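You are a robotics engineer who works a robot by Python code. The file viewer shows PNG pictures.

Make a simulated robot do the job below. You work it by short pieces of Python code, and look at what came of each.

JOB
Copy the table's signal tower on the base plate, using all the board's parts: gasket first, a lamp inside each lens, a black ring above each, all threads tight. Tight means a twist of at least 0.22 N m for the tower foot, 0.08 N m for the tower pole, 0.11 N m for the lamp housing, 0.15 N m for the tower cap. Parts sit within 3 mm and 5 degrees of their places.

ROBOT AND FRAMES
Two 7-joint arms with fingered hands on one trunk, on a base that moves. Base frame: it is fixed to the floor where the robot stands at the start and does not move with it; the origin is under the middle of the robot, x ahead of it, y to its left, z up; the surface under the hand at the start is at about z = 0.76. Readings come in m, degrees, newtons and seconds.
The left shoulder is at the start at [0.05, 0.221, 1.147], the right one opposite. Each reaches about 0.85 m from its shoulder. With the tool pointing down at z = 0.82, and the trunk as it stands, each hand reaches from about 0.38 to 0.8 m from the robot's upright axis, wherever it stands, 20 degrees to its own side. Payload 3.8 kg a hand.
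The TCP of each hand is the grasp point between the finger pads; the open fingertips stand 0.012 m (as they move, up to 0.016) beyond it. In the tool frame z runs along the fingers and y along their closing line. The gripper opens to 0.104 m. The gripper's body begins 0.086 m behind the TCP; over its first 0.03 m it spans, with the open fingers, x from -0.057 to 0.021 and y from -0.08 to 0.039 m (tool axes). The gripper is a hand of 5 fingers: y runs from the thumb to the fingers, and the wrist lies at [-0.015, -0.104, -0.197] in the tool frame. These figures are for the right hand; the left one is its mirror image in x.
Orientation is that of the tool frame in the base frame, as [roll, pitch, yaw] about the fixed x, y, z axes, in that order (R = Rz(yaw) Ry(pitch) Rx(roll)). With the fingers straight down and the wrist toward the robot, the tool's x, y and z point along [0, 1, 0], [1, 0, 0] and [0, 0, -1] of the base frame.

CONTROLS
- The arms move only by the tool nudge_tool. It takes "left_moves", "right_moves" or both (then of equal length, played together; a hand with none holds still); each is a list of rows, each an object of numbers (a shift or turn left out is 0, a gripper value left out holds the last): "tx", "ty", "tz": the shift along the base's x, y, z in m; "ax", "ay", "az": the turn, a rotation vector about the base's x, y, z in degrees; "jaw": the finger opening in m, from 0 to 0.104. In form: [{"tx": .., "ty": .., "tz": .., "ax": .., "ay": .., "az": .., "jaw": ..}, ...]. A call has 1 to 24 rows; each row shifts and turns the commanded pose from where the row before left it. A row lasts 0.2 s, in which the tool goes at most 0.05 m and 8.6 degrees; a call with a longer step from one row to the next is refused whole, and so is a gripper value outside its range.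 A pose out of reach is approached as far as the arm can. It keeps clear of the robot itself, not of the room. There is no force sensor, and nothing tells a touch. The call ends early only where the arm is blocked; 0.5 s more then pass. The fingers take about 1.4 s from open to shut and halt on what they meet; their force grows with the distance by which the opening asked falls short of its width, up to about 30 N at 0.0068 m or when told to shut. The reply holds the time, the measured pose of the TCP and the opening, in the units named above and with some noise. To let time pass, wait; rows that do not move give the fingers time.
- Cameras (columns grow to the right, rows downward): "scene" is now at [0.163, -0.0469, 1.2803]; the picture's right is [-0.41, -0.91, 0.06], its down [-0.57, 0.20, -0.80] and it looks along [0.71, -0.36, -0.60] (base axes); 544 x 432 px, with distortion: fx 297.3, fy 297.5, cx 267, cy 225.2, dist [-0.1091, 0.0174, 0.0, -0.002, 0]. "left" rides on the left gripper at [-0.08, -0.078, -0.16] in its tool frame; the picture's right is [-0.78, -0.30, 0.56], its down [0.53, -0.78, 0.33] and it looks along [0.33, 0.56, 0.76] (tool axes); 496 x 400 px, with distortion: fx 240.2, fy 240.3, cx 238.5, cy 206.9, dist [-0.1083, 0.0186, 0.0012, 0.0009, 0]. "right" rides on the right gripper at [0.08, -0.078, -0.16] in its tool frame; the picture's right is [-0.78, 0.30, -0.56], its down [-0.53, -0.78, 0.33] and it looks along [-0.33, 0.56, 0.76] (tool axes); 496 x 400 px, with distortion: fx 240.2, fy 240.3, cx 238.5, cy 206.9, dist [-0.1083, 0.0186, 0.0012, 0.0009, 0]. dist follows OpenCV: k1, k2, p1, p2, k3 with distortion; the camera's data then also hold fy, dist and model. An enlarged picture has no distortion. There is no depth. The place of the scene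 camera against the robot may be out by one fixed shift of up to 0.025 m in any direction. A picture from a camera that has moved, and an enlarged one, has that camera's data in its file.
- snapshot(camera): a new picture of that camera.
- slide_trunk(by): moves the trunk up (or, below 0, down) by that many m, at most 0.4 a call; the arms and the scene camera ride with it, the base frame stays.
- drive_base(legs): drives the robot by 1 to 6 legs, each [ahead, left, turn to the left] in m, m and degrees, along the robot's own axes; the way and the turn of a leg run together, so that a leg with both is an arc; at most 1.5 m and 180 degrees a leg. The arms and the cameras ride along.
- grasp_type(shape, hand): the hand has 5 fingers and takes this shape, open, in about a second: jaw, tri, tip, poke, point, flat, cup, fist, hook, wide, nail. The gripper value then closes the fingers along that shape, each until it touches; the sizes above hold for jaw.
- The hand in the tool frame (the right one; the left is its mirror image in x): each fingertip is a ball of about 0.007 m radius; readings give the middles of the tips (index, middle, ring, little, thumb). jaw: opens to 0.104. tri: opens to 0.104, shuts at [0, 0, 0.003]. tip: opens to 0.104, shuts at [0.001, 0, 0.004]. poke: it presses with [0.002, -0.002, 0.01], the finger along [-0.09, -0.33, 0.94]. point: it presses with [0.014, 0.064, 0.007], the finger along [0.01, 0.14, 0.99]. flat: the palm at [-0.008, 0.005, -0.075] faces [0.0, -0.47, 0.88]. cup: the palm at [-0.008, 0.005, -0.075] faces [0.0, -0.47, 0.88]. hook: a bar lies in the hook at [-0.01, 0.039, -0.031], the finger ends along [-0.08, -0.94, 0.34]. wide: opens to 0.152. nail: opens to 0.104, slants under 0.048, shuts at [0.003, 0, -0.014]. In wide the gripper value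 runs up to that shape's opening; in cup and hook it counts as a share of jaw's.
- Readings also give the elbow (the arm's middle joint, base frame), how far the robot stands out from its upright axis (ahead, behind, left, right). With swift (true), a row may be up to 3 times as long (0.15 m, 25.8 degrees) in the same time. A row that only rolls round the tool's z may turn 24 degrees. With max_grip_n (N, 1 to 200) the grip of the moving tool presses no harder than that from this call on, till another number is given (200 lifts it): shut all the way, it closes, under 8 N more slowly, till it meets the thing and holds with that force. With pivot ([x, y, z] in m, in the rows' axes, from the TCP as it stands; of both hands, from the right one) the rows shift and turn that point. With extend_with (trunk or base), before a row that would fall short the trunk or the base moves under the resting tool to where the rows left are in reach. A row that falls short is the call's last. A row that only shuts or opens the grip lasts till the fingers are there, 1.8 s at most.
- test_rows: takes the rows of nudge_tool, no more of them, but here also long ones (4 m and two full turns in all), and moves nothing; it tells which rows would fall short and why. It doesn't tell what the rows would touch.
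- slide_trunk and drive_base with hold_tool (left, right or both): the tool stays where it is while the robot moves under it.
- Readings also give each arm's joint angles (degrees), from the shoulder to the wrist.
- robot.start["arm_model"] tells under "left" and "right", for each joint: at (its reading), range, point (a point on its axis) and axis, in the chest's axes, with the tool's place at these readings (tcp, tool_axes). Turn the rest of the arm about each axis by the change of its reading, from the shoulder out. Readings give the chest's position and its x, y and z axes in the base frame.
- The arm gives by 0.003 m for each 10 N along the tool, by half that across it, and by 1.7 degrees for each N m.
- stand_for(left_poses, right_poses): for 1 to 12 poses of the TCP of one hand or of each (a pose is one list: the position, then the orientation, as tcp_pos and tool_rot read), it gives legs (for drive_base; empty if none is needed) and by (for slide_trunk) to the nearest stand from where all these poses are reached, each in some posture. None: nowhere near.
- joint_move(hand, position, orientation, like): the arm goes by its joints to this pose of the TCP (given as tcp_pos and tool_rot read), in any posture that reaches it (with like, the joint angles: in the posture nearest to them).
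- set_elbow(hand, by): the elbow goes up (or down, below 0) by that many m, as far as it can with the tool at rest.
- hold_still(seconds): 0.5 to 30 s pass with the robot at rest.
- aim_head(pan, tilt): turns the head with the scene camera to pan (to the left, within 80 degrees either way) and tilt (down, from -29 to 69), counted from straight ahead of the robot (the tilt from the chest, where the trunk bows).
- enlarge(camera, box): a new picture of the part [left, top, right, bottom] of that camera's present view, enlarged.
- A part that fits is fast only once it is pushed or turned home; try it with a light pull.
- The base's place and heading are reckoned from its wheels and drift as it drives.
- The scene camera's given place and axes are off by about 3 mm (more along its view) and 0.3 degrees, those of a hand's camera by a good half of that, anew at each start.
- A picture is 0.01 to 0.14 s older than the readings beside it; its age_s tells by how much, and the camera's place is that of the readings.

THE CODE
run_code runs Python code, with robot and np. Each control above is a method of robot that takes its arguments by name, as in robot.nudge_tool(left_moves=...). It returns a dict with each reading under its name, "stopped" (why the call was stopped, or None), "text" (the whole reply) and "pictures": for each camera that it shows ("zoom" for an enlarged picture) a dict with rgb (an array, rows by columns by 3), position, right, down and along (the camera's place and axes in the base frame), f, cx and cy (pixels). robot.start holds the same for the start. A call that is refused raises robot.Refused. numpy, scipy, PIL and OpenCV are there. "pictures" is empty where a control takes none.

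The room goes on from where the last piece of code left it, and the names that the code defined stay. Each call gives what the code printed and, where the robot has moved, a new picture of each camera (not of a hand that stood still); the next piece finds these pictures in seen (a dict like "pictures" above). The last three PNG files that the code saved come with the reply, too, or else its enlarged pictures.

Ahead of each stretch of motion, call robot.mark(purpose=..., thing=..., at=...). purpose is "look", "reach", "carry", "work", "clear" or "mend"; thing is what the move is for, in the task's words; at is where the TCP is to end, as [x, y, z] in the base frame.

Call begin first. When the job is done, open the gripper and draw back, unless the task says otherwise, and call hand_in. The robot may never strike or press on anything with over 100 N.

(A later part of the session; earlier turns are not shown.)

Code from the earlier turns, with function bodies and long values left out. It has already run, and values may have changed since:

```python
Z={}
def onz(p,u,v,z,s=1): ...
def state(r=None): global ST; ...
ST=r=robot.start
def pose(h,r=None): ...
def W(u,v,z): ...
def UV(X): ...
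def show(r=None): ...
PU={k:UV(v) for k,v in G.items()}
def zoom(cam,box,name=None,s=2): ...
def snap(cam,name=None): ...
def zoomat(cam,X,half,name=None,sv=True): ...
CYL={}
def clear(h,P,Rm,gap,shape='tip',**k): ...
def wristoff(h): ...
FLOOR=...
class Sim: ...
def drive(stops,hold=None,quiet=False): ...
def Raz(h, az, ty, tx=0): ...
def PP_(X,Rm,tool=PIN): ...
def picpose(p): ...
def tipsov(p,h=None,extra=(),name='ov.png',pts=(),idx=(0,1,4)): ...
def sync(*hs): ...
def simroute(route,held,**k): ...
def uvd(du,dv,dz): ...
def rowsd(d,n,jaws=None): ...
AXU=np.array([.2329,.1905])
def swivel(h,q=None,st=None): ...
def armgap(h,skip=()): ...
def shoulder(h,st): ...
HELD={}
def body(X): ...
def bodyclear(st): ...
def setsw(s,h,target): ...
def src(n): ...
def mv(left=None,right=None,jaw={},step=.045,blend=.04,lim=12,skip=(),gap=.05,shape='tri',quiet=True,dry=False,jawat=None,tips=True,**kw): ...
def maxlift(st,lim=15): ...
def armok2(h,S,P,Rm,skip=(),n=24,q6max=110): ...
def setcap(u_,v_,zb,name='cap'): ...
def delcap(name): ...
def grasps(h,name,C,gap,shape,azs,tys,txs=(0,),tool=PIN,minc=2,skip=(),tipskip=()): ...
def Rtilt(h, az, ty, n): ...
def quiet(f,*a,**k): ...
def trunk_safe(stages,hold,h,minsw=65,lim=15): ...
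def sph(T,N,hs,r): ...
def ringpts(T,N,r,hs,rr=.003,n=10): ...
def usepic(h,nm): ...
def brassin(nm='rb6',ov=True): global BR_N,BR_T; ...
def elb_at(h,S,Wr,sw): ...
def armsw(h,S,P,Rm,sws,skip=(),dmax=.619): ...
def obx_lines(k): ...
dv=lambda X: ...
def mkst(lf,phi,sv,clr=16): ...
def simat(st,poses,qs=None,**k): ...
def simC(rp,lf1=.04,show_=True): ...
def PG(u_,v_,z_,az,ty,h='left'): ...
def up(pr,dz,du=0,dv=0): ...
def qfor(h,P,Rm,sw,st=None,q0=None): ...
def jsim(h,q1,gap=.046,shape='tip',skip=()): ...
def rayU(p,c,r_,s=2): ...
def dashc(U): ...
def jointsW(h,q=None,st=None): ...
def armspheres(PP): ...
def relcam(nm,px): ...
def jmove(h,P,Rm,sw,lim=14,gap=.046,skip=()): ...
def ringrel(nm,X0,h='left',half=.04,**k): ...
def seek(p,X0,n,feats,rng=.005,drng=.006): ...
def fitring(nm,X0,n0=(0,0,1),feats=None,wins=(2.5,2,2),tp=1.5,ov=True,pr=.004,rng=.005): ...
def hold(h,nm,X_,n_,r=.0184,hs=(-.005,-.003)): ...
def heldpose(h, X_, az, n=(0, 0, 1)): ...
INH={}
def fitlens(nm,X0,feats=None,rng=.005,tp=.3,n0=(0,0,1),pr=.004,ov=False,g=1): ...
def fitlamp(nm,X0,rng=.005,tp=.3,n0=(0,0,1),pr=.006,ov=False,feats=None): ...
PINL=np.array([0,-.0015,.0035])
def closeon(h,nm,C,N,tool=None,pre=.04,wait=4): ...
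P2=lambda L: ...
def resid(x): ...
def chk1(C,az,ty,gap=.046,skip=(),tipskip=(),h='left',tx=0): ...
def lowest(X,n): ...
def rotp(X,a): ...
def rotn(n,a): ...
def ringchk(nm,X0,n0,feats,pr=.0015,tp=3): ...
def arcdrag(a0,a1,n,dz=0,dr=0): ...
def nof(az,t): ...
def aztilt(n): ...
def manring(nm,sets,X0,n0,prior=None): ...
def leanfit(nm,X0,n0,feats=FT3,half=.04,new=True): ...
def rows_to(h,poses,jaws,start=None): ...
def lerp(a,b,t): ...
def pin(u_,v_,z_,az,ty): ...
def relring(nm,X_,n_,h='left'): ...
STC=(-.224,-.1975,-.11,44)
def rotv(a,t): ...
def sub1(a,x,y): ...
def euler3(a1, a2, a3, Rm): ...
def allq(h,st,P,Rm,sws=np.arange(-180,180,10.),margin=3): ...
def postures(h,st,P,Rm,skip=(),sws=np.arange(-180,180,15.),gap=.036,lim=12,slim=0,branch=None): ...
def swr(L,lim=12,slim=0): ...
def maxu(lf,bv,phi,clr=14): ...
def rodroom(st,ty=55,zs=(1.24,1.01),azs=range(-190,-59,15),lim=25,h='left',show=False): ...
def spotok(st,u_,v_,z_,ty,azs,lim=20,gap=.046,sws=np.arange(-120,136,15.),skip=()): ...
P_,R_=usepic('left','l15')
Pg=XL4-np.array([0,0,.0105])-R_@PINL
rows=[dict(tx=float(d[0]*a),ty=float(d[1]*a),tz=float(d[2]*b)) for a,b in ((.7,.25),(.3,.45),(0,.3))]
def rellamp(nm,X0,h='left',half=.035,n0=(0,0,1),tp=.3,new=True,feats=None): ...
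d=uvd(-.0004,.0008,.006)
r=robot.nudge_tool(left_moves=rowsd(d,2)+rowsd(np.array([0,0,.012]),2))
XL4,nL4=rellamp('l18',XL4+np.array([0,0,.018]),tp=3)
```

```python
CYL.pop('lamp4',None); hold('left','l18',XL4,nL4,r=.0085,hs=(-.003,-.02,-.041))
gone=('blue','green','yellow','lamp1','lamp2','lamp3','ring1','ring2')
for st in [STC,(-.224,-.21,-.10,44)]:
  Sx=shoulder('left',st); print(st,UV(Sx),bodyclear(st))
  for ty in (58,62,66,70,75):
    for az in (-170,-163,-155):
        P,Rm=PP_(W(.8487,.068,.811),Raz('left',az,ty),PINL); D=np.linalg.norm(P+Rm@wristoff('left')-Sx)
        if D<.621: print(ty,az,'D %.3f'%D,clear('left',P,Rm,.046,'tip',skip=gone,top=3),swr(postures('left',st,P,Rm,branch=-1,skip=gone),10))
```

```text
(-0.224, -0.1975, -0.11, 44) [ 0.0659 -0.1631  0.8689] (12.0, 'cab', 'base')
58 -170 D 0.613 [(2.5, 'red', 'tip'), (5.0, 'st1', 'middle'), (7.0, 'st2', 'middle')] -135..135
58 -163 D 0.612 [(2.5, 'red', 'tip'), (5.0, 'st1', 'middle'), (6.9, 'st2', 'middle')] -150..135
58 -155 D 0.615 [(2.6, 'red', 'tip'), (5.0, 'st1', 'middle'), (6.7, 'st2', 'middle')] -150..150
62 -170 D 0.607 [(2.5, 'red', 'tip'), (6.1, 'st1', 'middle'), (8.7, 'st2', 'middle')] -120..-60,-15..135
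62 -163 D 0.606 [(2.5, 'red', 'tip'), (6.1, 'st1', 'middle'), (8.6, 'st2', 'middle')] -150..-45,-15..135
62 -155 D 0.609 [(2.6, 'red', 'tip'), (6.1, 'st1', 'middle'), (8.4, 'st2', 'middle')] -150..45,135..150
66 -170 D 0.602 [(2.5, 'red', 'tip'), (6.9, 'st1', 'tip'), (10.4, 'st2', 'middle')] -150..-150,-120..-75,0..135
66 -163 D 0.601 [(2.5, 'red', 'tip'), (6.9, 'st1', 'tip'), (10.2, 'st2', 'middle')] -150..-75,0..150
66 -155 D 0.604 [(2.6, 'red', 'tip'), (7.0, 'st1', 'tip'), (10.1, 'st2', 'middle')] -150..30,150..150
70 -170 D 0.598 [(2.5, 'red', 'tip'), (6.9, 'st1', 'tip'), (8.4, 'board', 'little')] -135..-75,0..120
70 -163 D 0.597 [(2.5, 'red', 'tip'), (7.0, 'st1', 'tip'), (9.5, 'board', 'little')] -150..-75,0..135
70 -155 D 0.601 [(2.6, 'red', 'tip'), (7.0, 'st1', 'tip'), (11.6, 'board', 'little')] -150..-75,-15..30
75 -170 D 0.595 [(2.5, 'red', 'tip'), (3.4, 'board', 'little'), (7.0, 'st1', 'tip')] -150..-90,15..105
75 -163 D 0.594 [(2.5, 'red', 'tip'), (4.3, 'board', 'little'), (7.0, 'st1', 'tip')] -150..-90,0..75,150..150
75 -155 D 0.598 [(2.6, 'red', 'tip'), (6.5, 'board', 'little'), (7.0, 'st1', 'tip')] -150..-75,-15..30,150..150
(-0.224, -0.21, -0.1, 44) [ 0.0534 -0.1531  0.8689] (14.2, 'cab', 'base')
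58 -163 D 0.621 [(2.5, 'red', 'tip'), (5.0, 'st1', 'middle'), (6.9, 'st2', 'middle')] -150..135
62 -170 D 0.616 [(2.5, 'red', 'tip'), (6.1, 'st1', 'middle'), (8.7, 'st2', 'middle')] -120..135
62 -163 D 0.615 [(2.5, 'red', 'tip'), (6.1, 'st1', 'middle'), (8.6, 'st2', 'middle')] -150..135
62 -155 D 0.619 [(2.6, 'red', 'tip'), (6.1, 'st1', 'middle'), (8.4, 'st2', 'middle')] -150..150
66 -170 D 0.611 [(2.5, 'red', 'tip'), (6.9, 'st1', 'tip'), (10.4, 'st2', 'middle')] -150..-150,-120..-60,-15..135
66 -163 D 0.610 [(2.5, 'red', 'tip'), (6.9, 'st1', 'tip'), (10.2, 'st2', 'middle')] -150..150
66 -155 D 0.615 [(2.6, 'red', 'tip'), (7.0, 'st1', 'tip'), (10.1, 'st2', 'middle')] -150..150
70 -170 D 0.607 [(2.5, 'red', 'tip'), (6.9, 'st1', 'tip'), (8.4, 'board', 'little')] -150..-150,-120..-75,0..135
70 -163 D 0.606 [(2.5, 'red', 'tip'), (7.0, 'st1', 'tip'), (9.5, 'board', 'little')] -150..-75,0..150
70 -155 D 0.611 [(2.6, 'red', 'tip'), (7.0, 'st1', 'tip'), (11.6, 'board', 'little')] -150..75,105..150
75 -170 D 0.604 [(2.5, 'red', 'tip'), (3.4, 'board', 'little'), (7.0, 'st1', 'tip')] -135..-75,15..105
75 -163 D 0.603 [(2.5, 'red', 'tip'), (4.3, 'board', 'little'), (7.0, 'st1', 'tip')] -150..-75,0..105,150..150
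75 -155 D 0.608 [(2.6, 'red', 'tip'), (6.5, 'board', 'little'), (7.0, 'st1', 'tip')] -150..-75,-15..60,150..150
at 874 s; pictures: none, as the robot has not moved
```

```python
p=zoom('scene',[315,170,395,260],'s1'); s0=Z['s0']
for px in [(350,241),(345,238),(368,207)]: print(px,UV(onz(s0,*px,0)) if True else '')
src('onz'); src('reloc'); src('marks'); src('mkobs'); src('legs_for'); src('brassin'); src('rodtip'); print(PU)
```

```text
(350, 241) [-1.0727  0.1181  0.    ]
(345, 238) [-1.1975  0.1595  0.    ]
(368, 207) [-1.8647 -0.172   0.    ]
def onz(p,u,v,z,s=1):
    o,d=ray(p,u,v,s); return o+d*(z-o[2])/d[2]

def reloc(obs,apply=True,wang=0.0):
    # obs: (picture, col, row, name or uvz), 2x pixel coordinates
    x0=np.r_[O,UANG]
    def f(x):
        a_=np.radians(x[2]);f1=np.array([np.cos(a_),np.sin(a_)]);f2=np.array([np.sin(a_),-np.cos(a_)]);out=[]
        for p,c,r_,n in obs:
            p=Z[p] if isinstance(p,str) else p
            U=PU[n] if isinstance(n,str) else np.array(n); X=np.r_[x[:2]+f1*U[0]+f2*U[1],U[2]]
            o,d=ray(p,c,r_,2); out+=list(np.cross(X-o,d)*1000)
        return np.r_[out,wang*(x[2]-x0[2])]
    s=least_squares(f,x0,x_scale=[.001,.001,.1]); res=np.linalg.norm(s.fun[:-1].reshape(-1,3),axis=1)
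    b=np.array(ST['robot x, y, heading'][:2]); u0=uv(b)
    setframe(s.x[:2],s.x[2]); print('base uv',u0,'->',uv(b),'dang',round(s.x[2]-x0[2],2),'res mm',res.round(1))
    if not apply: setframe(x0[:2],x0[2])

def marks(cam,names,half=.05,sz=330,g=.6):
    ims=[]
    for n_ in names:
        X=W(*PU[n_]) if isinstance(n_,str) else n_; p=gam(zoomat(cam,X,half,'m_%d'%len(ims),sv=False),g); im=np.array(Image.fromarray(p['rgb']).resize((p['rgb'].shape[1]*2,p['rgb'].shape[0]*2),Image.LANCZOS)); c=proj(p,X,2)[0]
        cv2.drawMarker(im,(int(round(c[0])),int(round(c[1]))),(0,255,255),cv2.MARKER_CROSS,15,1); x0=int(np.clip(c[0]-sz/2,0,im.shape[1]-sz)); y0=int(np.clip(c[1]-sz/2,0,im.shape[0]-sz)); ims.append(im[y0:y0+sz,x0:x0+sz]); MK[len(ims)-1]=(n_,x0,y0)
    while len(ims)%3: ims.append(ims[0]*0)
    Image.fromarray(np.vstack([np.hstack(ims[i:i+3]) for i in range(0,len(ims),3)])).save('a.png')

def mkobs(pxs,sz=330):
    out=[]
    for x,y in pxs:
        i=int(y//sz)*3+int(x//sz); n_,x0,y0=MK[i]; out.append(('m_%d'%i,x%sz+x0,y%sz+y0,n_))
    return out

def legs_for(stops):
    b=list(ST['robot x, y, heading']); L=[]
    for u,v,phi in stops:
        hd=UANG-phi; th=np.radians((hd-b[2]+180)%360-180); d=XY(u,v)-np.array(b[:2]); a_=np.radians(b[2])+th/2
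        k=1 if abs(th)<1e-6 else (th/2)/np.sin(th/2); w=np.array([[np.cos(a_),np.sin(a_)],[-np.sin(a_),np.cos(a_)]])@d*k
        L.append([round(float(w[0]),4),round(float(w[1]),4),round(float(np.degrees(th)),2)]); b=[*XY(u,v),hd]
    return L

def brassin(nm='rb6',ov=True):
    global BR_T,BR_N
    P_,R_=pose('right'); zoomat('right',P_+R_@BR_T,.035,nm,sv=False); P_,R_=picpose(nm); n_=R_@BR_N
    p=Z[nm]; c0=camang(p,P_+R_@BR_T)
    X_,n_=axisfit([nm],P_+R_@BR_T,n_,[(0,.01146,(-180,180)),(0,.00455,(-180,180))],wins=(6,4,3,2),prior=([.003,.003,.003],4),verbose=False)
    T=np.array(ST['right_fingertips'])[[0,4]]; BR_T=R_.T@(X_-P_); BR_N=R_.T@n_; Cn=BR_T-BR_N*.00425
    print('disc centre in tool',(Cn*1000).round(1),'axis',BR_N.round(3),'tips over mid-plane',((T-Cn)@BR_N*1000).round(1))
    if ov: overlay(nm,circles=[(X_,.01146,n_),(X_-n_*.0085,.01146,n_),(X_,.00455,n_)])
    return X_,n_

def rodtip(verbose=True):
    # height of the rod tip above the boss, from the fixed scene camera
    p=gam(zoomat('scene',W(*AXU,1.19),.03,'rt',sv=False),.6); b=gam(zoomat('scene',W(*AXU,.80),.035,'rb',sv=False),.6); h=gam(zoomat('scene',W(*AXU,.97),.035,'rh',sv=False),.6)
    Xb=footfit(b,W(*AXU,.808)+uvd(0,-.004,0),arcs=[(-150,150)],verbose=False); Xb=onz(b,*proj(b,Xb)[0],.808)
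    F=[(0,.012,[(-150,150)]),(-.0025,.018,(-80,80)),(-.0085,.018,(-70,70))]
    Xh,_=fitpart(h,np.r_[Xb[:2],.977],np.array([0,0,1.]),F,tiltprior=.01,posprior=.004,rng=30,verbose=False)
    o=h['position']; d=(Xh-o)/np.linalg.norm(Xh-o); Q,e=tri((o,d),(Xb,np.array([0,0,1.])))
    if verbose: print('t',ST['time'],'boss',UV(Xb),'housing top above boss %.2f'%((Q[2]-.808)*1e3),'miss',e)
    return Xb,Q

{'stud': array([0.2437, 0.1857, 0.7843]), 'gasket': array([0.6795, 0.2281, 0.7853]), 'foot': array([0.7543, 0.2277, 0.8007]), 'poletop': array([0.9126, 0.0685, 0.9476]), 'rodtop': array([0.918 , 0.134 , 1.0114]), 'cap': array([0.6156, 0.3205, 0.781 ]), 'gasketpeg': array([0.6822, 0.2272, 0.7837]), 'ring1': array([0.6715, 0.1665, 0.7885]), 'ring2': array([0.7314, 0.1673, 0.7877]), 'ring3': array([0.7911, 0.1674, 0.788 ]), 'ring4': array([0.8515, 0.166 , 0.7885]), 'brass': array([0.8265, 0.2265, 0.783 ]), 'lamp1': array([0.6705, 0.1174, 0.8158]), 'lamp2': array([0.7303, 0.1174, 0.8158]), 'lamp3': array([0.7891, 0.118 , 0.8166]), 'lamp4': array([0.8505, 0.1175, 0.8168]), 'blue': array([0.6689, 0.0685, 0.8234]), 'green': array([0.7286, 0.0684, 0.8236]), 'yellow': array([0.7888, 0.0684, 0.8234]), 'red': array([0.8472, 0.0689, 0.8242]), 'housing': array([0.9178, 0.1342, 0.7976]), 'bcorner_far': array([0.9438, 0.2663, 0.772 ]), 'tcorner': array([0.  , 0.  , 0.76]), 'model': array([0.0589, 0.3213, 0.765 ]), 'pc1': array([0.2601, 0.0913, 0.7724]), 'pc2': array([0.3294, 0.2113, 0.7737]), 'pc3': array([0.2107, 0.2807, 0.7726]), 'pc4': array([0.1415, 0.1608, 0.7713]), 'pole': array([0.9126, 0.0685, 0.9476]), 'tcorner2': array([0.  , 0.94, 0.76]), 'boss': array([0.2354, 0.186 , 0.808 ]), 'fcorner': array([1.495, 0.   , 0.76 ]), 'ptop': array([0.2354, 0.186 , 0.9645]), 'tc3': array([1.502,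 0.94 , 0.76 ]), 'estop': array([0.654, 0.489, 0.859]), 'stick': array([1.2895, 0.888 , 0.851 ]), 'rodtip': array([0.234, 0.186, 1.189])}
at 874 s; pictures: s1.png
```

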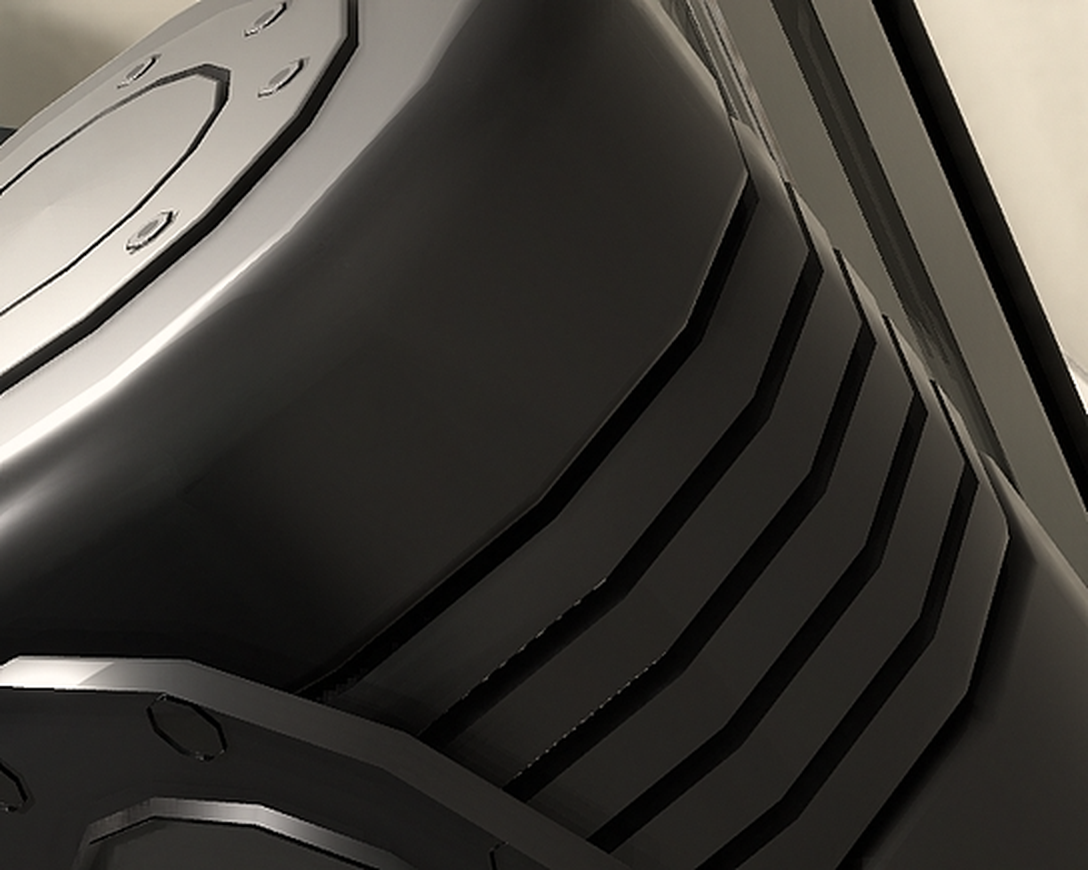

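```python
FLOOR['bin']=((-1.45,-1.05),(-.05,.35)); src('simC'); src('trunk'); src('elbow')
print(HELD.keys()); show()
```

```text
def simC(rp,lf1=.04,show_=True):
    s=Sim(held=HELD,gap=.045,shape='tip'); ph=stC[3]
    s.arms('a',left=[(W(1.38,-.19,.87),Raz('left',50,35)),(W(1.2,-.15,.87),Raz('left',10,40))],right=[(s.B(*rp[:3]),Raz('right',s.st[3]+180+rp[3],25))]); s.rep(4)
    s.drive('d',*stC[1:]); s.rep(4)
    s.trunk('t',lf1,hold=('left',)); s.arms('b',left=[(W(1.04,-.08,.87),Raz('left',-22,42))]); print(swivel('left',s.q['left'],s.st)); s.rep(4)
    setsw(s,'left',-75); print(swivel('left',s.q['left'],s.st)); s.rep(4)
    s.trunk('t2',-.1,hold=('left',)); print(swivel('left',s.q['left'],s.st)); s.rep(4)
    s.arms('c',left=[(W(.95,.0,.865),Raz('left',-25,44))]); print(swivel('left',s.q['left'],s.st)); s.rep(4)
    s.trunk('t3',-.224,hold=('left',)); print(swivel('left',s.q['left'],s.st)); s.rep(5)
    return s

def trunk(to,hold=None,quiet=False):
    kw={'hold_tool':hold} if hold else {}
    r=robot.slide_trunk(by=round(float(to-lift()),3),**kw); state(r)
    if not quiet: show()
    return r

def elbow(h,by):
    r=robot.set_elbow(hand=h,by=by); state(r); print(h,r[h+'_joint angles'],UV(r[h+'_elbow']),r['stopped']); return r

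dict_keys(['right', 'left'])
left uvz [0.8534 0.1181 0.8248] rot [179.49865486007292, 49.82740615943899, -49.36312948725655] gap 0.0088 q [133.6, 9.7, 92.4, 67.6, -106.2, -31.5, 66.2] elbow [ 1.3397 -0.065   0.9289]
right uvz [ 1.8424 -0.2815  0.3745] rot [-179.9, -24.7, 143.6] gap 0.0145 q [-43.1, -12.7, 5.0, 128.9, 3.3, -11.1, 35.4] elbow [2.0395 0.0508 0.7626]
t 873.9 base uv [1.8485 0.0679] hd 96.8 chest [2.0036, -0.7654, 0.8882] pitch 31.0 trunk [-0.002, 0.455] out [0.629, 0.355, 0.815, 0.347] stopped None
at 874 s; pictures: none, as the robot has not moved
```

```python
def rep2(s,tag=''):
    L=sorted((v[0],k[0],k[1],v[1]) for k,v in s.worst.items() if k[0] not in ('cab',)); print(tag,'err %.4f'%s.err,L[:4],'sw',swivel('left',s.q['left'],s.st),swivel('right',s.q['right'],s.st),s.q['left'].round(0)); s.worst={}; s.err=0
s=Sim(held=HELD,gap=.012,shape='tip')
w1=[pin(.858,.116,.836,-19,50),pin(.90,.095,.853,-26,50),pin(.95,0.,.875,-25,50)]
s.arms('a',blend=.02,left=w1); rep2(s,'a')
s.trunk('t',-.07,hold=('left',)); rep2(s,'t1')
w2=[pin(1.03,-.09,.88,-20,48),pin(1.12,-.12,.88,-5,45)]
s.arms('b',left=w2); rep2(s,'b')
s.trunk('t',.1,hold=('left',)); rep2(s,'t2')
import copy; sA=copy.deepcopy(s)
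print(UV(s.pose('right')[0]),UV(shoulder('left',s.st)))
for sw in (-60,-30,0):
    s=copy.deepcopy(sA); setsw(s,'left',sw); rep2(s,'sw%d'%sw)
    s.arms('c',left=[pin(1.38,-.19,.89,40,42),(s.B(.40,.19,.90),Raz('left',s.st[3]+180+25,42))],right=[(s.B(.37,-.17,.91),Raz('right',s.st[3]+180-25,23))]); rep2(s,'c')
```

```text
a err 0.0000 [(-52.2, 'self', 'r', ''), (12.2, 'st2', 'l', 'tip'), (13.4, 'st1', 'l', 'tip'), (15.9, 'red', 'l', 'tip')] sw (-87.2, 0.184) (162.2, 0.265) [ 129.  -16.   80.   84. -117.  -47.   86.]
t1 err 0.0002 [(-40.6, 'self', 'r', ''), (53.2, 'screen', '', 'head'), (62.8, 'table', 'l', 'shoulder'), (63.9, 'polesock', 'l', 'held')] sw (-81.5, 0.138) (6.8, 0.25) [  93.   -9.   86.   64. -122.  -41.  116.]
b err 0.0001 [(17.5, 'self', 'r', ''), (71.5, 'screen', 'l', 'cam'), (75.8, 'table', 'l', 'elbow'), (79.2, 'polesock', 'l', 'held')] sw (-35.0, 0.221) (6.8, 0.25) [ 51. -23.  30. 102. -66. -71.  85.]
t2 err 0.0002 [(19.3, 'self', 'r', ''), (42.7, 'self', 'l', ''), (71.5, 'screen', 'l', 'cam'), (89.3, 'table', 'l', 'elbow')] sw (-33.6, 0.152) (8.8, 0.24) [ 36. -15.  35.  70. -73. -53. 115.]
[ 1.8461 -0.282   0.6982] [1.6645 0.1929 1.2524]
sw-60 err 0.0000 [(27.9, 'self', 'r', ''), (44.0, 'self', 'l', ''), (71.5, 'screen', 'l', 'cam'), (89.7, 'wall', 'r', 'middle')] sw (-51.0, 0.152) (8.8, 0.24) [ 44. -23.  51.  70. -86. -44. 113.]
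c err 0.0002 [(-105.6, 'self', 'l', ''), (27.3, 'wall', 'r', 'palm'), (30.2, 'self', 'r', ''), (53.4, 'screen', 'l', 'cam')] sw (42.8, 0.269) (38.2, 0.277) [-26.  35.  -3. 132.  15. -44.  74.]
sw-30 err 0.0000 [(27.9, 'self', 'r', ''), (41.5, 'self', 'l', ''), (71.6, 'screen', 'l', 'cam'), (89.7, 'wall', 'r', 'middle')] sw (-30.7, 0.152) (8.8, 0.24) [ 35. -14.  32.  70. -71. -55. 116.]
c err 0.0002 [(-105.6, 'self', 'l', ''), (27.3, 'wall', 'r', 'palm'), (30.2, 'self', 'r', ''), (53.4, 'screen', 'l', 'cam')] sw (42.8, 0.269) (38.2, 0.277) [-26.  35.  -3. 132.  15. -44.  74.]
sw0 err 0.0000 [(27.9, 'self', 'r', ''), (37.0, 'self', 'l', ''), (71.6, 'screen', 'l', 'cam'), (89.7, 'wall', 'r', 'middle')] sw (-1.3, 0.152) (8.8, 0.24) [ 29.   3.   8.  70. -50. -68. 124.]
c err 0.0001 [(2.1, 'self', 'l', ''), (27.3, 'wall', 'r', 'palm'), (30.2, 'self', 'r', ''), (53.4, 'screen', 'l', 'cam')] sw (43.6, 0.269) (38.2, 0.277) [-26.  36.  -3. 132.  15. -44.  75.]
at 874 s; pictures: none, as the robot has not moved
```

```python
r=mv(left=w1,step=.03,blend=.02,gap=.012,shape='tip',lim=10)
trunk_safe([-.07],'left','left',minsw=55)
P_,R_=pose('left'); XL4,nL4=rellamp('l20',P_+R_@INH['left'][0],n0=R_@INH['left'][1],tp=3)
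```

```text
rows 8 clear [(12.2, 'st2', 'l', 'tip'), (13.4, 'st1', 'l', 'tip'), (15.9, 'red', 'l', 'tip')] err 0.0000 
   left [0.9525 0.002  0.8748] q [114.7, -11.9, 62.6, 84.4, -97.9, -58.5, 81.4] swivel (-66.7, 0.185) [(37.9, 'table', 'shoulder'), (111.2, 'dash', 'wr')]
lift -0.070 None swivel (-64.0, 0.138) [(103.4, 'dash', 'fore'), (129.8, 'screen', 'elbow')] [82.5, -6.9, 69.8, 63.9, -103.0, -48.8, 111.1] sim [(53.2, 'screen', '', 'head'), (61.1, 'polesock', 'l', 'held')]
axisfit [0.9495 0.0006 0.8836] tilt(u,v) deg [-0.2  0.2] n 128 mad px 0.10
top in tool [-8.9 -2.2 -5. ] axis [-0.767  0.003 -0.641] | nominal pinch: up -12.3 side 0.8 along 0.7 | tips up [-11.6 -10.6] side [2.  0.9] gap 0.0138 t 879.1
at 879 s; pictures: scene, right, left, ov.png
```

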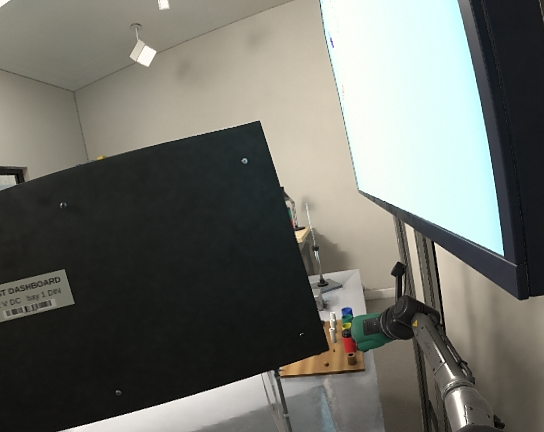

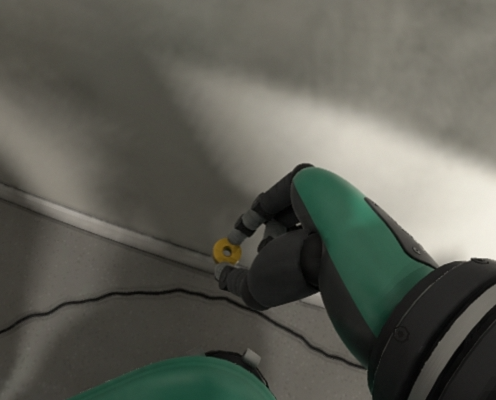

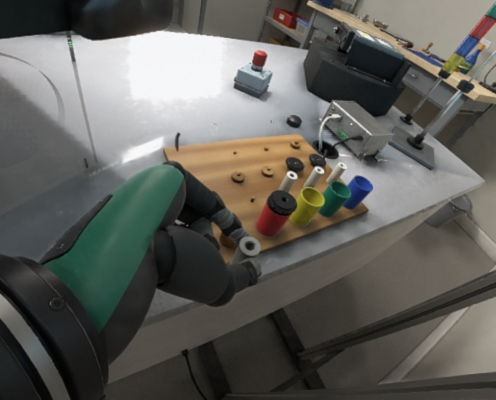

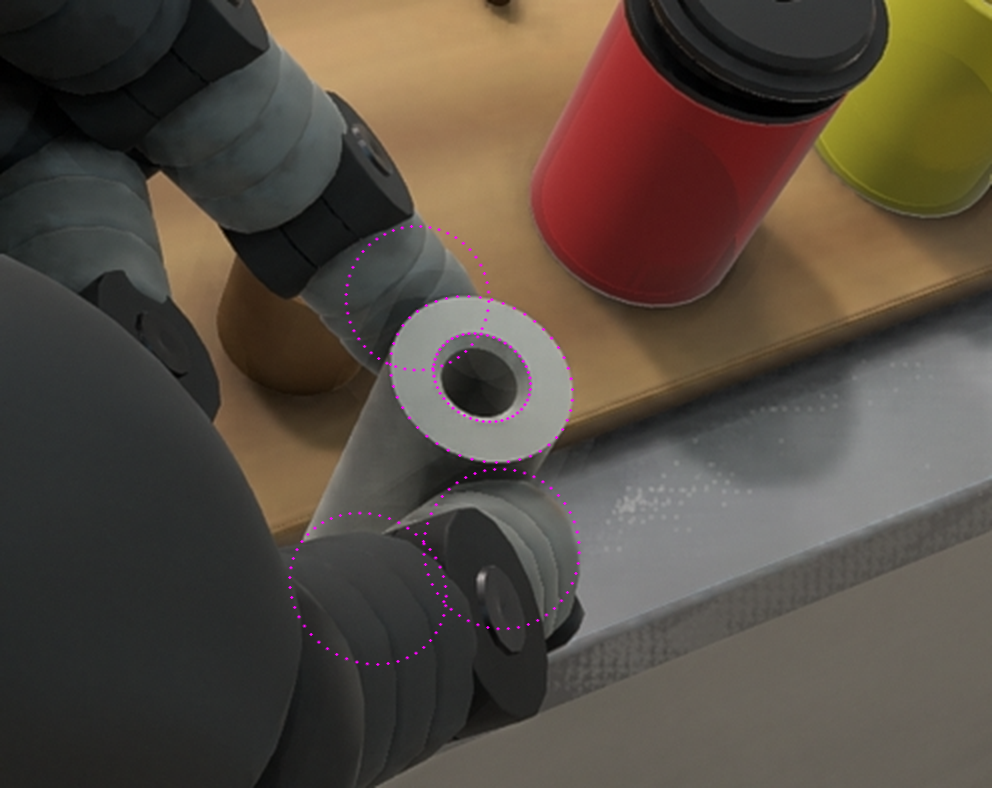

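```python
def lampin(nm='lp',ov=True):
    P_,R_=picpose(snap('left')); X_,n_=rellamp(nm,P_+R_@INH['left'][0],n0=R_@INH['left'][1],tp=3,half=.03); P_,R_=picpose(nm); INH['left']=(R_.T@(X_-P_),R_.T@n_); return X_,n_
for i in range(2): lampin()
state(robot.hold_still(seconds=3))
for i in range(2): lampin()
```

```text
axisfit [0.9495 0.0004 0.8837] tilt(u,v) deg [-0.2  0.3] n 129 mad px 0.13
top in tool [-9.  -2.3 -5.1] axis [-0.768  0.004 -0.64 ] | nominal pinch: up -12.4 side 0.8 along 0.8 | tips up [-11.7 -10.8] side [2. 1.] gap 0.0138 t 879.1
axisfit [0.9495 0.0005 0.8836] tilt(u,v) deg [-0.2  0.2] n 130 mad px 0.14
top in tool [-9.  -2.2 -5. ] axis [-0.768  0.003 -0.64 ] | nominal pinch: up -12.3 side 0.8 along 0.7 | tips up [-11.6 -10.6] side [2.  0.9] gap 0.0138 t 879.1
axisfit [ 0.9491 -0.0001  0.8864] tilt(u,v) deg [-0.1  0.5] n 127 mad px 0.13
top in tool [-9.  -2.2 -4.9] axis [-0.768  0.004 -0.64 ] | nominal pinch: up -12.3 side 0.8 along 0.7 | tips up [-11.6 -10.6] side [2.  0.9] gap 0.0138 t 882.1
axisfit [ 0.9491 -0.0001  0.8864] tilt(u,v) deg [-0.1  0.5] n 128 mad px 0.12
top in tool [-9.  -2.2 -4.9] axis [-0.768  0.004 -0.64 ] | nominal pinch: up -12.3 side 0.7 along 0.7 | tips up [-11.5 -10.6] side [2.  0.9] gap 0.0138 t 882.1
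at 882 s; pictures: scene, ov.png
```

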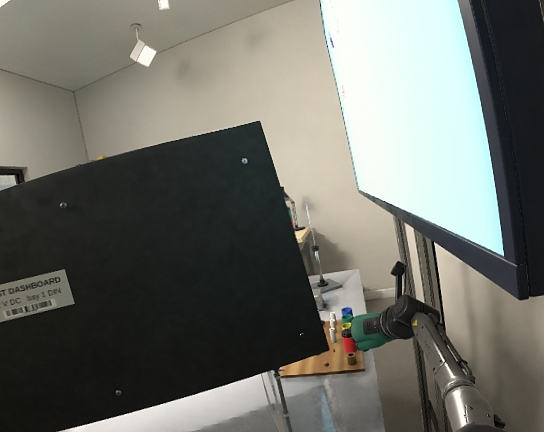

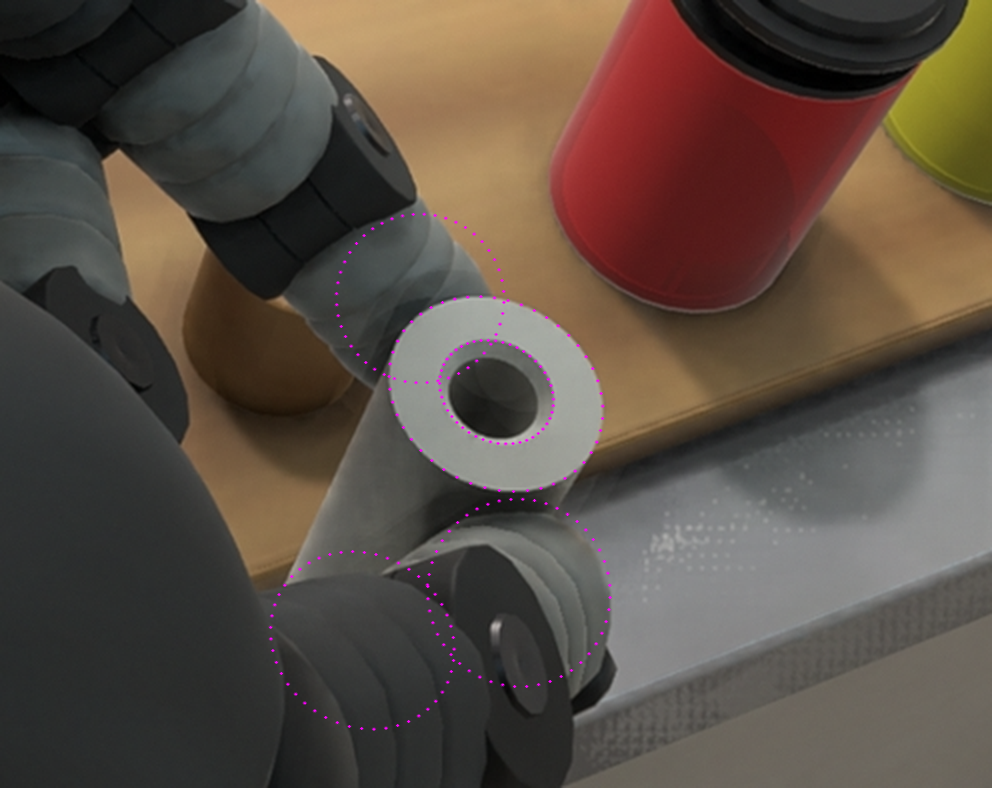

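```python
sync('left')
w2=[pin(1.03,-.09,.885,-20,48),pin(1.11,-.12,.89,-8,46)]
s=Sim(held=HELD,gap=.012,shape='tip'); s.arms('b',left=w2); rep2(s,'b'); s.trunk('t',.1,hold=('left',)); rep2(s,'t2')
r=mv(left=w2,step=.04,gap=.012,shape='tip',lim=30)
trunk_safe([.1],'left','left',minsw=0)
show(); lampin()
```

```text
b err 0.0000 [(-3.8, 'self', 'r', ''), (62.6, 'screen', 'l', 'cam'), (77.5, 'polesock', 'l', 'held'), (78.3, 'board', 'l', 'held')] sw (-36.3, 0.215) (1.8, 0.249) [ 54. -23.  31.  99. -71. -70.  89.]
t2 err 0.0002 [(2.6, 'self', 'r', ''), (54.5, 'self', 'l', ''), (62.6, 'screen', 'l', 'cam'), (90.4, 'wall', 'r', 'middle')] sw (-34.5, 0.144) (4.5, 0.239) [ 39. -15.  36.  66. -77. -55. 120.]
rows 7 clear [(62.6, 'screen', 'l', 'cam'), (77.0, 'polesock', 'l', 'held'), (77.9, 'board', 'l', 'held')] err 0.0000 
   left [ 1.1145 -0.1183  0.8902] q [49.7, -18.0, 24.8, 99.3, -66.0, -75.5, 91.3] swivel (-28.5, 0.216) [(55.2, 'table', 'elbow'), (104.4, 'screen', 'wr')]
lift 0.100 None swivel (-26.6, 0.146) [(99.3, 'screen', 'wr'), (177.8, 'dash', 'wr')] [36.3, -11.3, 28.1, 67.0, -71.0, -59.1, 121.1] sim [(68.9, 'screen', 'l', 'cam'), (70.2, 'table', 'l', 'elbow')]
left uvz [ 1.1144 -0.1184  0.8905] rot [179.7, 46.0, -60.4] gap 0.0138 q [36.3, -11.3, 28.1, 67.0, -71.0, -59.1, 121.1] elbow [1.577  0.0304 1.0241]
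right uvz [ 1.8412 -0.2814  0.6949] rot [179.8, -25.1, 143.8] gap 0.0145 q [-41.9, -11.0, 6.7, 112.3, -7.8, -22.9, 43.9] elbow [2.0766 0.0821 1.0253]
t 886.9 base uv [1.8485 0.0679] hd 96.8 chest [2.0195, -0.8999, 1.2523] pitch 2.8 trunk [-0.326, 0.131] out [0.638, 0.355, 0.469, 0.347] stopped None
axisfit [ 1.1123 -0.1219  0.8996] tilt(u,v) deg [-3.7 -1.6] n 125 mad px 0.12
top in tool [-9.1 -2.  -5.1] axis [-0.766  0.008 -0.642] | nominal pinch: up -12.5 side 0.7 along 0.5 | tips up [-11.7 -10.9] side [1.9 0.8] gap 0.0138 t 886.9
at 887 s; pictures: scene, right, left, ov.png
```

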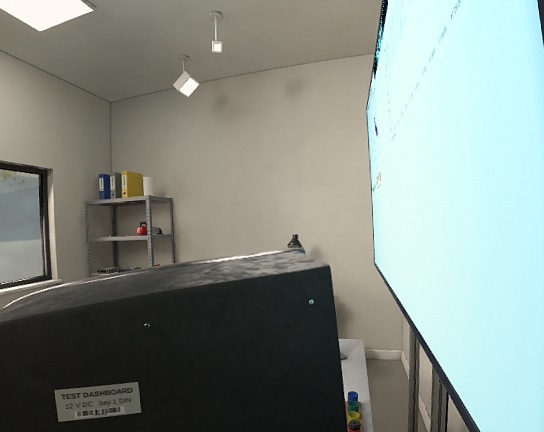

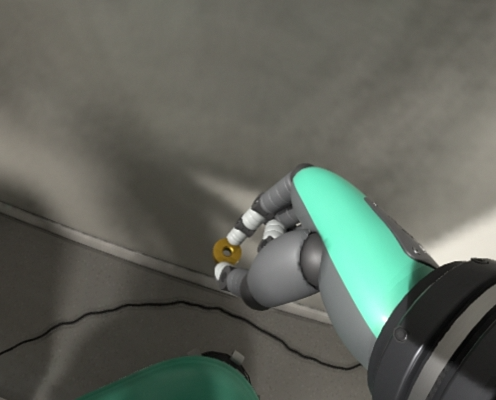

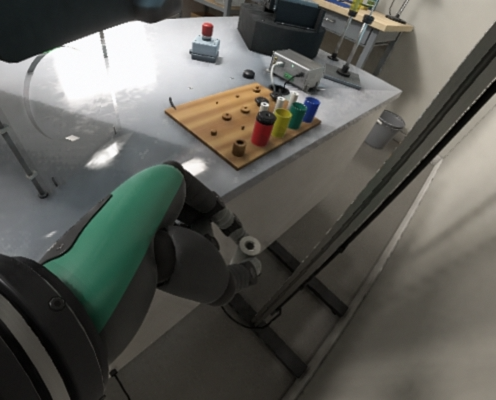

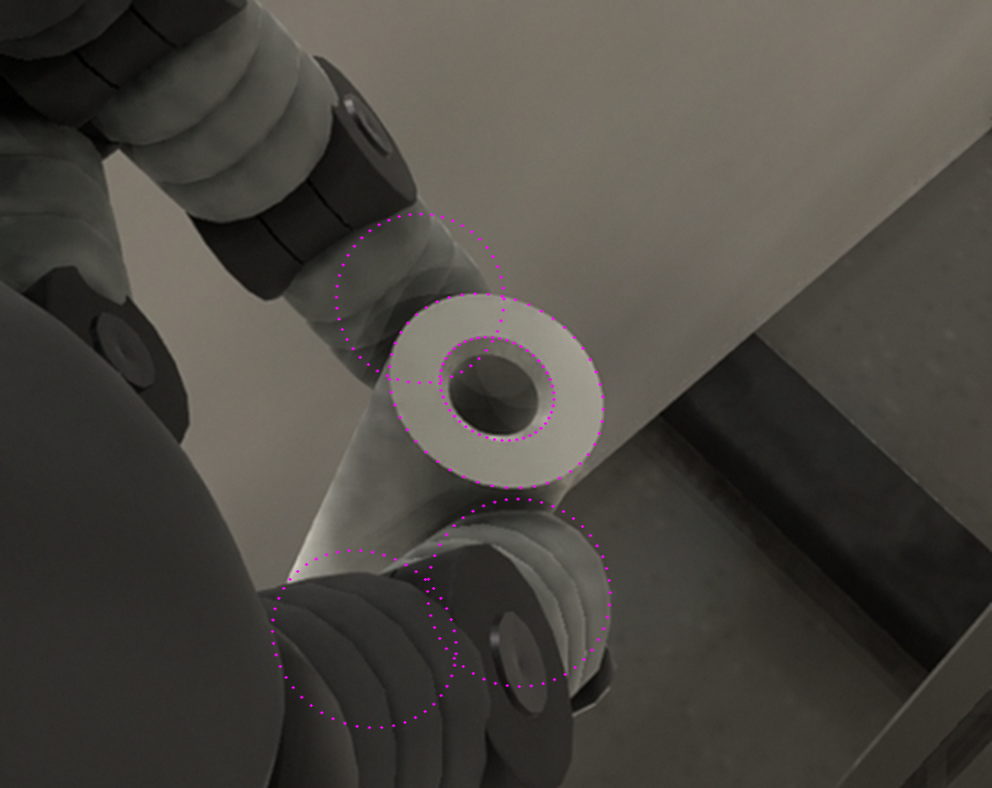

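```python
ROUTE=[(1.885,.085,-130),(1.90,.22,-108),(1.935,.48,-92),(1.95,1.02,-92),(1.83,1.38,-125),(1.48,1.52,-180),(.02,1.50,-180),(-.335,1.17,-90)]
for (x,y,z,da,ty) in [(.42,.19,.88,25,46),(.42,.17,.86,15,46),(.45,.17,.86,10,46),(.42,.14,.86,5,46),(.42,.2,.86,0,46)]:
    s=Sim(held=HELD,gap=.012,shape='tip'); tgt=(s.B(x,y,z),Raz('left',s.st[3]+180+da,ty))
    s.arms('c',left=[pin(1.33,-.19,.88,25,46),tgt]); rep2(s,str((x,y,z,da))); 
    out=[]
    for i,w in enumerate(ROUTE[:5]):
        ph=s.st[3]+(w[2]-s.st[3]+180)%360-180; s.drive('d%d'%i,w[0],w[1],ph); out.append(min((v[0],k_[0],k_[1],v[1]) for k_,v in s.worst.items() if k_[0] not in('self','cab'))); s.worst={}
    print('    ',out)
```

```text
(0.42, 0.19, 0.88, 25) err 0.0002 [(-109.8, 'self', 'l', ''), (-52.5, 'self', 'r', ''), (64.3, 'screen', 'l', 'cam'), (89.5, 'wall', 'r', 'middle')] sw (49.7, 0.26) (-11.6, 0.24) [-22.  41.  -9. 125.  10. -36.  87.]
     [(82.9, 'screen', 'l', 'cam'), (71.0, 'dash', 'l', 'elbow'), (6.6, 'dash', 'l', 'elbow'), (-62.7, 'dash', 'l', 'elbow'), (56.9, 'dash', 'l', 'palm')]
(0.42, 0.17, 0.86, 15) err 0.0001 [(-109.2, 'self', 'l', ''), (-52.5, 'self', 'r', ''), (64.3, 'screen', 'l', 'cam'), (89.5, 'wall', 'r', 'middle')] sw (30.4, 0.258) (-11.6, 0.24) [-22.  28. -14. 124. -10. -42.  95.]
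     [(98.1, 'wall', 'r', 'middle'), (111.0, 'screen', 'l', 'cam'), (51.9, 'dash', 'l', 'elbow'), (-6.5, 'dash', 'l', 'elbow'), (65.8, 'table', 'l', 'held')]
(0.45, 0.17, 0.86, 10) err 0.0001 [(-105.8, 'self', 'l', ''), (-52.5, 'self', 'r', ''), (64.2, 'screen', 'l', 'cam'), (89.5, 'wall', 'r', 'middle')] sw (23.9, 0.252) (-11.6, 0.24) [-16.  23. -15. 120. -14. -46.  97.]
     [(95.7, 'screen', 'l', 'cam'), (104.2, 'screen', 'l', 'cam'), (83.4, 'dash', 'l', 'elbow'), (16.9, 'dash', 'l', 'elbow'), (64.9, 'table', 'l', 'held')]
(0.42, 0.14, 0.86, 5) err 0.0001 [(-109.4, 'self', 'l', ''), (-52.5, 'self', 'r', ''), (64.3, 'screen', 'l', 'cam'), (89.5, 'wall', 'r', 'middle')] sw (9.9, 0.257) (-11.6, 0.24) [-21.  16. -20. 124. -29. -50. 104.]
     [(98.1, 'wall', 'r', 'middle'), (124.5, 'table', 'l', 'little'), (103.5, 'dash', 'l', 'elbow'), (51.7, 'dash', 'l', 'elbow'), (72.8, 'table', 'l', 'held')]
(0.42, 0.2, 0.86, 0) err 0.0001 [(-105.2, 'self', 'l', ''), (-52.5, 'self', 'r', ''), (64.2, 'screen', 'l', 'cam'), (89.5, 'wall', 'r', 'middle')] sw (16.7, 0.259) (-11.6, 0.24) [-24.  18. -12. 125. -25. -48. 104.]
     [(97.5, 'screen', 'l', 'cam'), (104.4, 'table', 'l', 'little'), (86.8, 'dash', 'l', 'elbow'), (39.7, 'dash', 'l', 'elbow'), (65.1, 'table', 'l', 'held')]
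at 887 s; pictures: none, as the robot has not moved
```

```python
s=Sim(); tgt=(s.B(.45,.15,.865),Raz('left',s.st[3]+180+5,48))
r=mv(left=[pin(1.30,-.17,.88,20,47),tgt],step=.045,gap=.012,shape='tip',lim=30)
m=simroute(ROUTE,HELD); lampin(); brassin()
```

```text
rows 11 clear [(64.5, 'screen', 'l', 'cam'), (117.4, 'dash', 'l', 'palm'), (141.1, 'table', 'l', 'little')] err 0.0001 
   left [ 1.4438 -0.1812  0.8645] q [-13.0, 22.0, -22.6, 119.5, -26.5, -51.7, 110.2] swivel (19.6, 0.251) [(142.4, 'screen', 'wr'), (182.6, 'table', 'elbow')]
(1.885, 0.085, -130) [(39.6, 'cab', '', 'base'), (97.8, 'wall', 'r', 'index'), (99.8, 'screen', 'l', 'cam')]
(1.9, 0.22, -108) [(62.1, 'cab', '', 'base'), (114.9, 'screen', 'l', 'cam'), (129.4, 'wall', 'r', 'index')]
(1.935, 0.48, -92) [(83.3, 'cab', '', 'base'), (95.6, 'dash', 'l', 'elbow'), (106.9, 'audio', 'r', 'shoulder')]
(1.95, 1.02, -92) [(26.0, 'dash', 'l', 'elbow'), (98.5, 'audio', 'r', 'shoulder'), (103.4, 'acrR', 'l', 'elbow')]
(1.83, 1.38, -125) [(68.2, 'table', 'l', 'held'), (86.3, 'dash', 'l', 'index'), (114.4, 'cab', '', 'base')]
(1.48, 1.52, -180) [(82.8, 'table', 'r', 'index'), (168.3, 'panel', 'r', 'middle'), (179.9, 'table', 'l', 'held')]
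(0.02, 1.5, -180) [(130.2, 'vise', 'l', 'index'), (220.0, 'bench', 'l', 'index'), (250.7, 'table', 'r', 'palm')]
(-0.335, 1.17, -90) [(-18.9, 'bench', 'l', 'middle'), (26.6, 'table', 'r', 'palm'), (84.8, 'vise', 'l', 'elbow')]
axisfit [ 1.4452 -0.1846  0.8754] tilt(u,v) deg [-0.6 -2.2] n 124 mad px 0.11
top in tool [-9.5 -1.8 -5.1] axis [-0.765  0.011 -0.644] | nominal pinch: up -12.8 side 0.5 along 0.3 | tips up [-12.1 -11.7] side [ 0.9 -0.4] gap 0.0137 t 890.2
disc centre in tool [ 1.8 -0.6  4.8] axis [ 0.397 -0.033 -0.917] tips over mid-plane [-0.   1.5]
at 890 s; pictures: scene, left, ov.png
```

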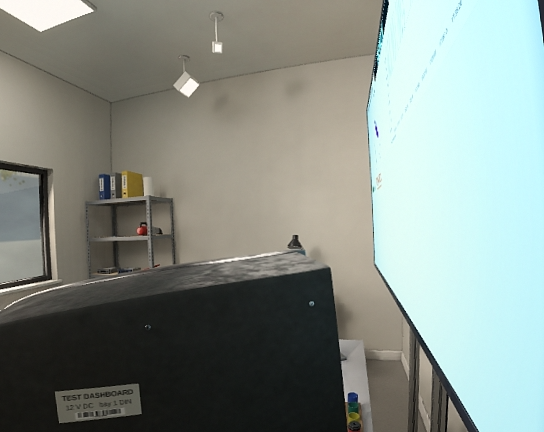

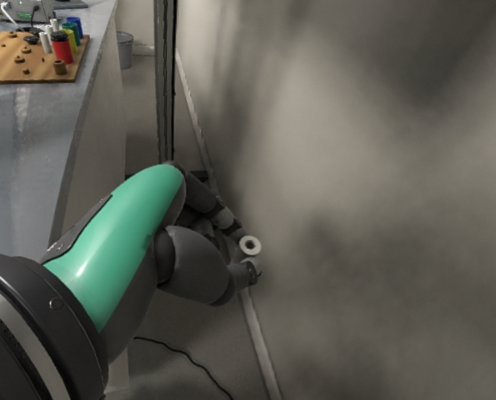

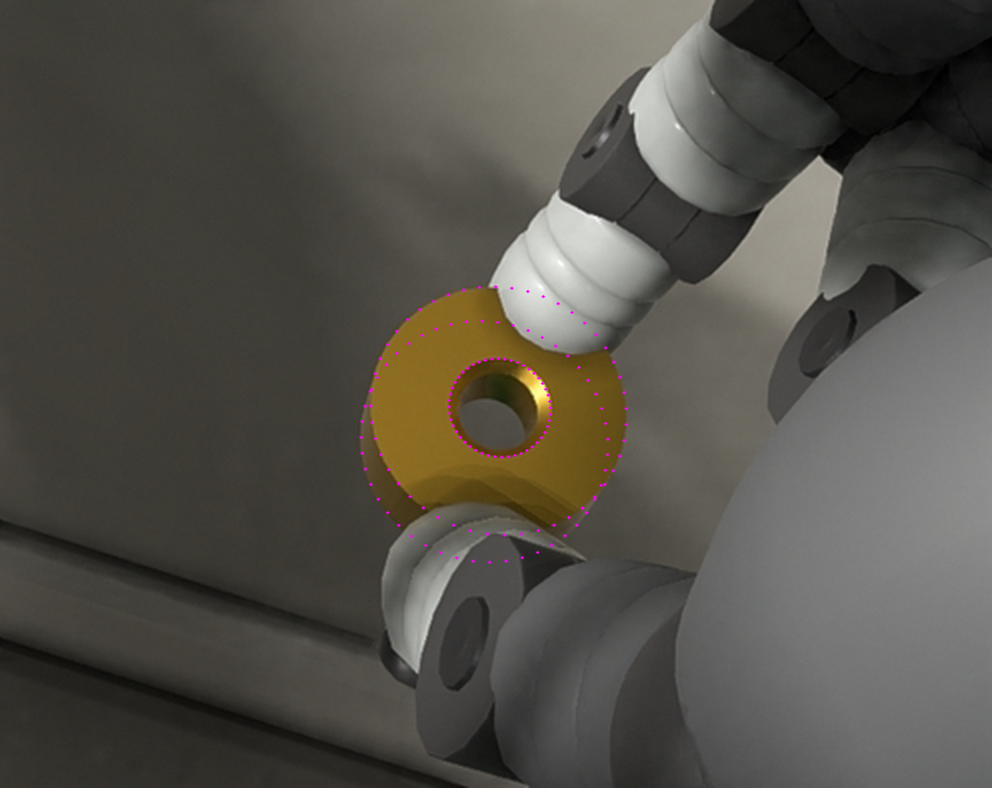

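```python
ROUTE=[(1.885,.085,-130),(1.91,.22,-108),(1.955,.48,-92),(1.98,1.02,-92),(1.85,1.39,-125),(1.48,1.53,-180),(.03,1.51,-180),(-.335,1.17,-90),(-.348,.47,-90),(-.39,.22,-48)]
s=Sim(held=HELD,gap=.012,shape='tip'); s.trunk('t',.2); rep2(s,'t')
for i,w in enumerate(ROUTE):
    ph=s.st[3]+(w[2]-s.st[3]+180)%360-180; s.drive('d%d'%i,w[0],w[1],ph); print(w,sorted((v[0],k_[0],k_[1],v[1]) for k_,v in s.worst.items() if k_[0] not in('self',))[:3]); s.worst={}
sE=copy.deepcopy(s)
```

```text
t err 0.0001 [(-13.4, 'self', 'r', ''), (0.8, 'screen', 'l', 'cam'), (52.3, 'self', 'l', ''), (90.2, 'wall', 'r', 'middle')] sw (20.6, 0.248) (2.6, 0.237) [-13.  22. -23. 117. -25. -52. 110.]
(1.885, 0.085, -130) [(14.6, 'screen', 'l', 'cam'), (39.6, 'cab', '', 'base'), (98.7, 'wall', 'r', 'middle')]
(1.91, 0.22, -108) [(49.9, 'screen', 'l', 'cam'), (63.8, 'cab', '', 'base'), (98.4, 'audio', 'r', 'elbow')]
(1.955, 0.48, -92) [(87.5, 'audio', 'r', 'elbow'), (94.4, 'cab', '', 'base'), (114.1, 'dash', 'l', 'elbow')]
(1.98, 1.02, -92) [(50.2, 'dash', 'l', 'elbow'), (58.3, 'audio2', 'r', 'elbow'), (70.2, 'audio', 'r', 'palm')]
(1.85, 1.39, -125) [(63.8, 'audio2', 'r', 'elbow'), (86.4, 'dash', 'l', 'index'), (97.4, 'audio', 'r', 'palm')]
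(1.48, 1.53, -180) [(115.0, 'table', 'r', 'middle'), (161.5, 'audio2', 'r', 'elbow'), (181.4, 'panel', 'r', 'middle')]
(0.03, 1.51, -180) [(144.2, 'vise', 'l', 'index'), (249.6, 'bench', 'l', 'tip'), (274.7, 'table', 'r', 'little')]
(-0.335, 1.17, -90) [(47.0, 'bench', 'l', 'held'), (71.1, 'table', 'r', 'little'), (90.7, 'vise', 'l', 'elbow')]
(-0.348, 0.47, -90) [(62.4, 'cab', '', 'base'), (71.5, 'table', 'r', 'little'), (76.2, 'model', 'r', 'palm')]
(-0.39, 0.22, -48) [(38.6, 'table', 'r', 'tip'), (55.4, 'bench', '', 'base'), (75.5, 'cab', '', 'base')]
at 890 s; pictures: none, as the robot has not moved
```

```python
m=simroute(ROUTE[:6],HELD)
if m>30:
    robot.mark(purpose='carry',thing='brass disc and lamp',at=W(*AXU,1.2).tolist())
    drive(ROUTE[:3]); lampin()
```

```text
(1.885, 0.085, -130) [(39.6, 'cab', '', 'base'), (97.8, 'wall', 'r', 'index'), (99.8, 'screen', 'l', 'cam')]
(1.91, 0.22, -108) [(63.8, 'cab', '', 'base'), (115.8, 'screen', 'l', 'cam'), (129.2, 'wall', 'r', 'index')]
(1.955, 0.48, -92) [(87.6, 'audio', 'r', 'shoulder'), (94.4, 'cab', '', 'base'), (113.4, 'dash', 'l', 'elbow')]
(1.98, 1.02, -92) [(49.2, 'dash', 'l', 'elbow'), (70.2, 'audio', 'r', 'palm'), (117.0, 'audio2', 'r', 'elbow')]
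(1.85, 1.39, -125) [(73.7, 'table', 'l', 'held'), (97.4, 'audio', 'r', 'palm'), (103.5, 'dash', 'l', 'index')]
(1.48, 1.53, -180) [(92.6, 'table', 'r', 'middle'), (178.6, 'panel', 'r', 'index'), (188.6, 'table', 'l', 'held')]
stance [  0.1     1.957   0.478 -93.003] t 894.1 None
axisfit [1.791  0.034  0.8759] tilt(u,v) deg [ 1. -2.] n 130 mad px 0.09
top in tool [-9.4 -1.6 -4.9] axis [-0.767  0.008 -0.642] | nominal pinch: up -12.6 side 0.4 along 0.1 | tips up [-11.9 -11.4] side [ 0.7 -0.5] gap 0.0138 t 894.1
at 894 s; pictures: scene, right, left, ov.png
```

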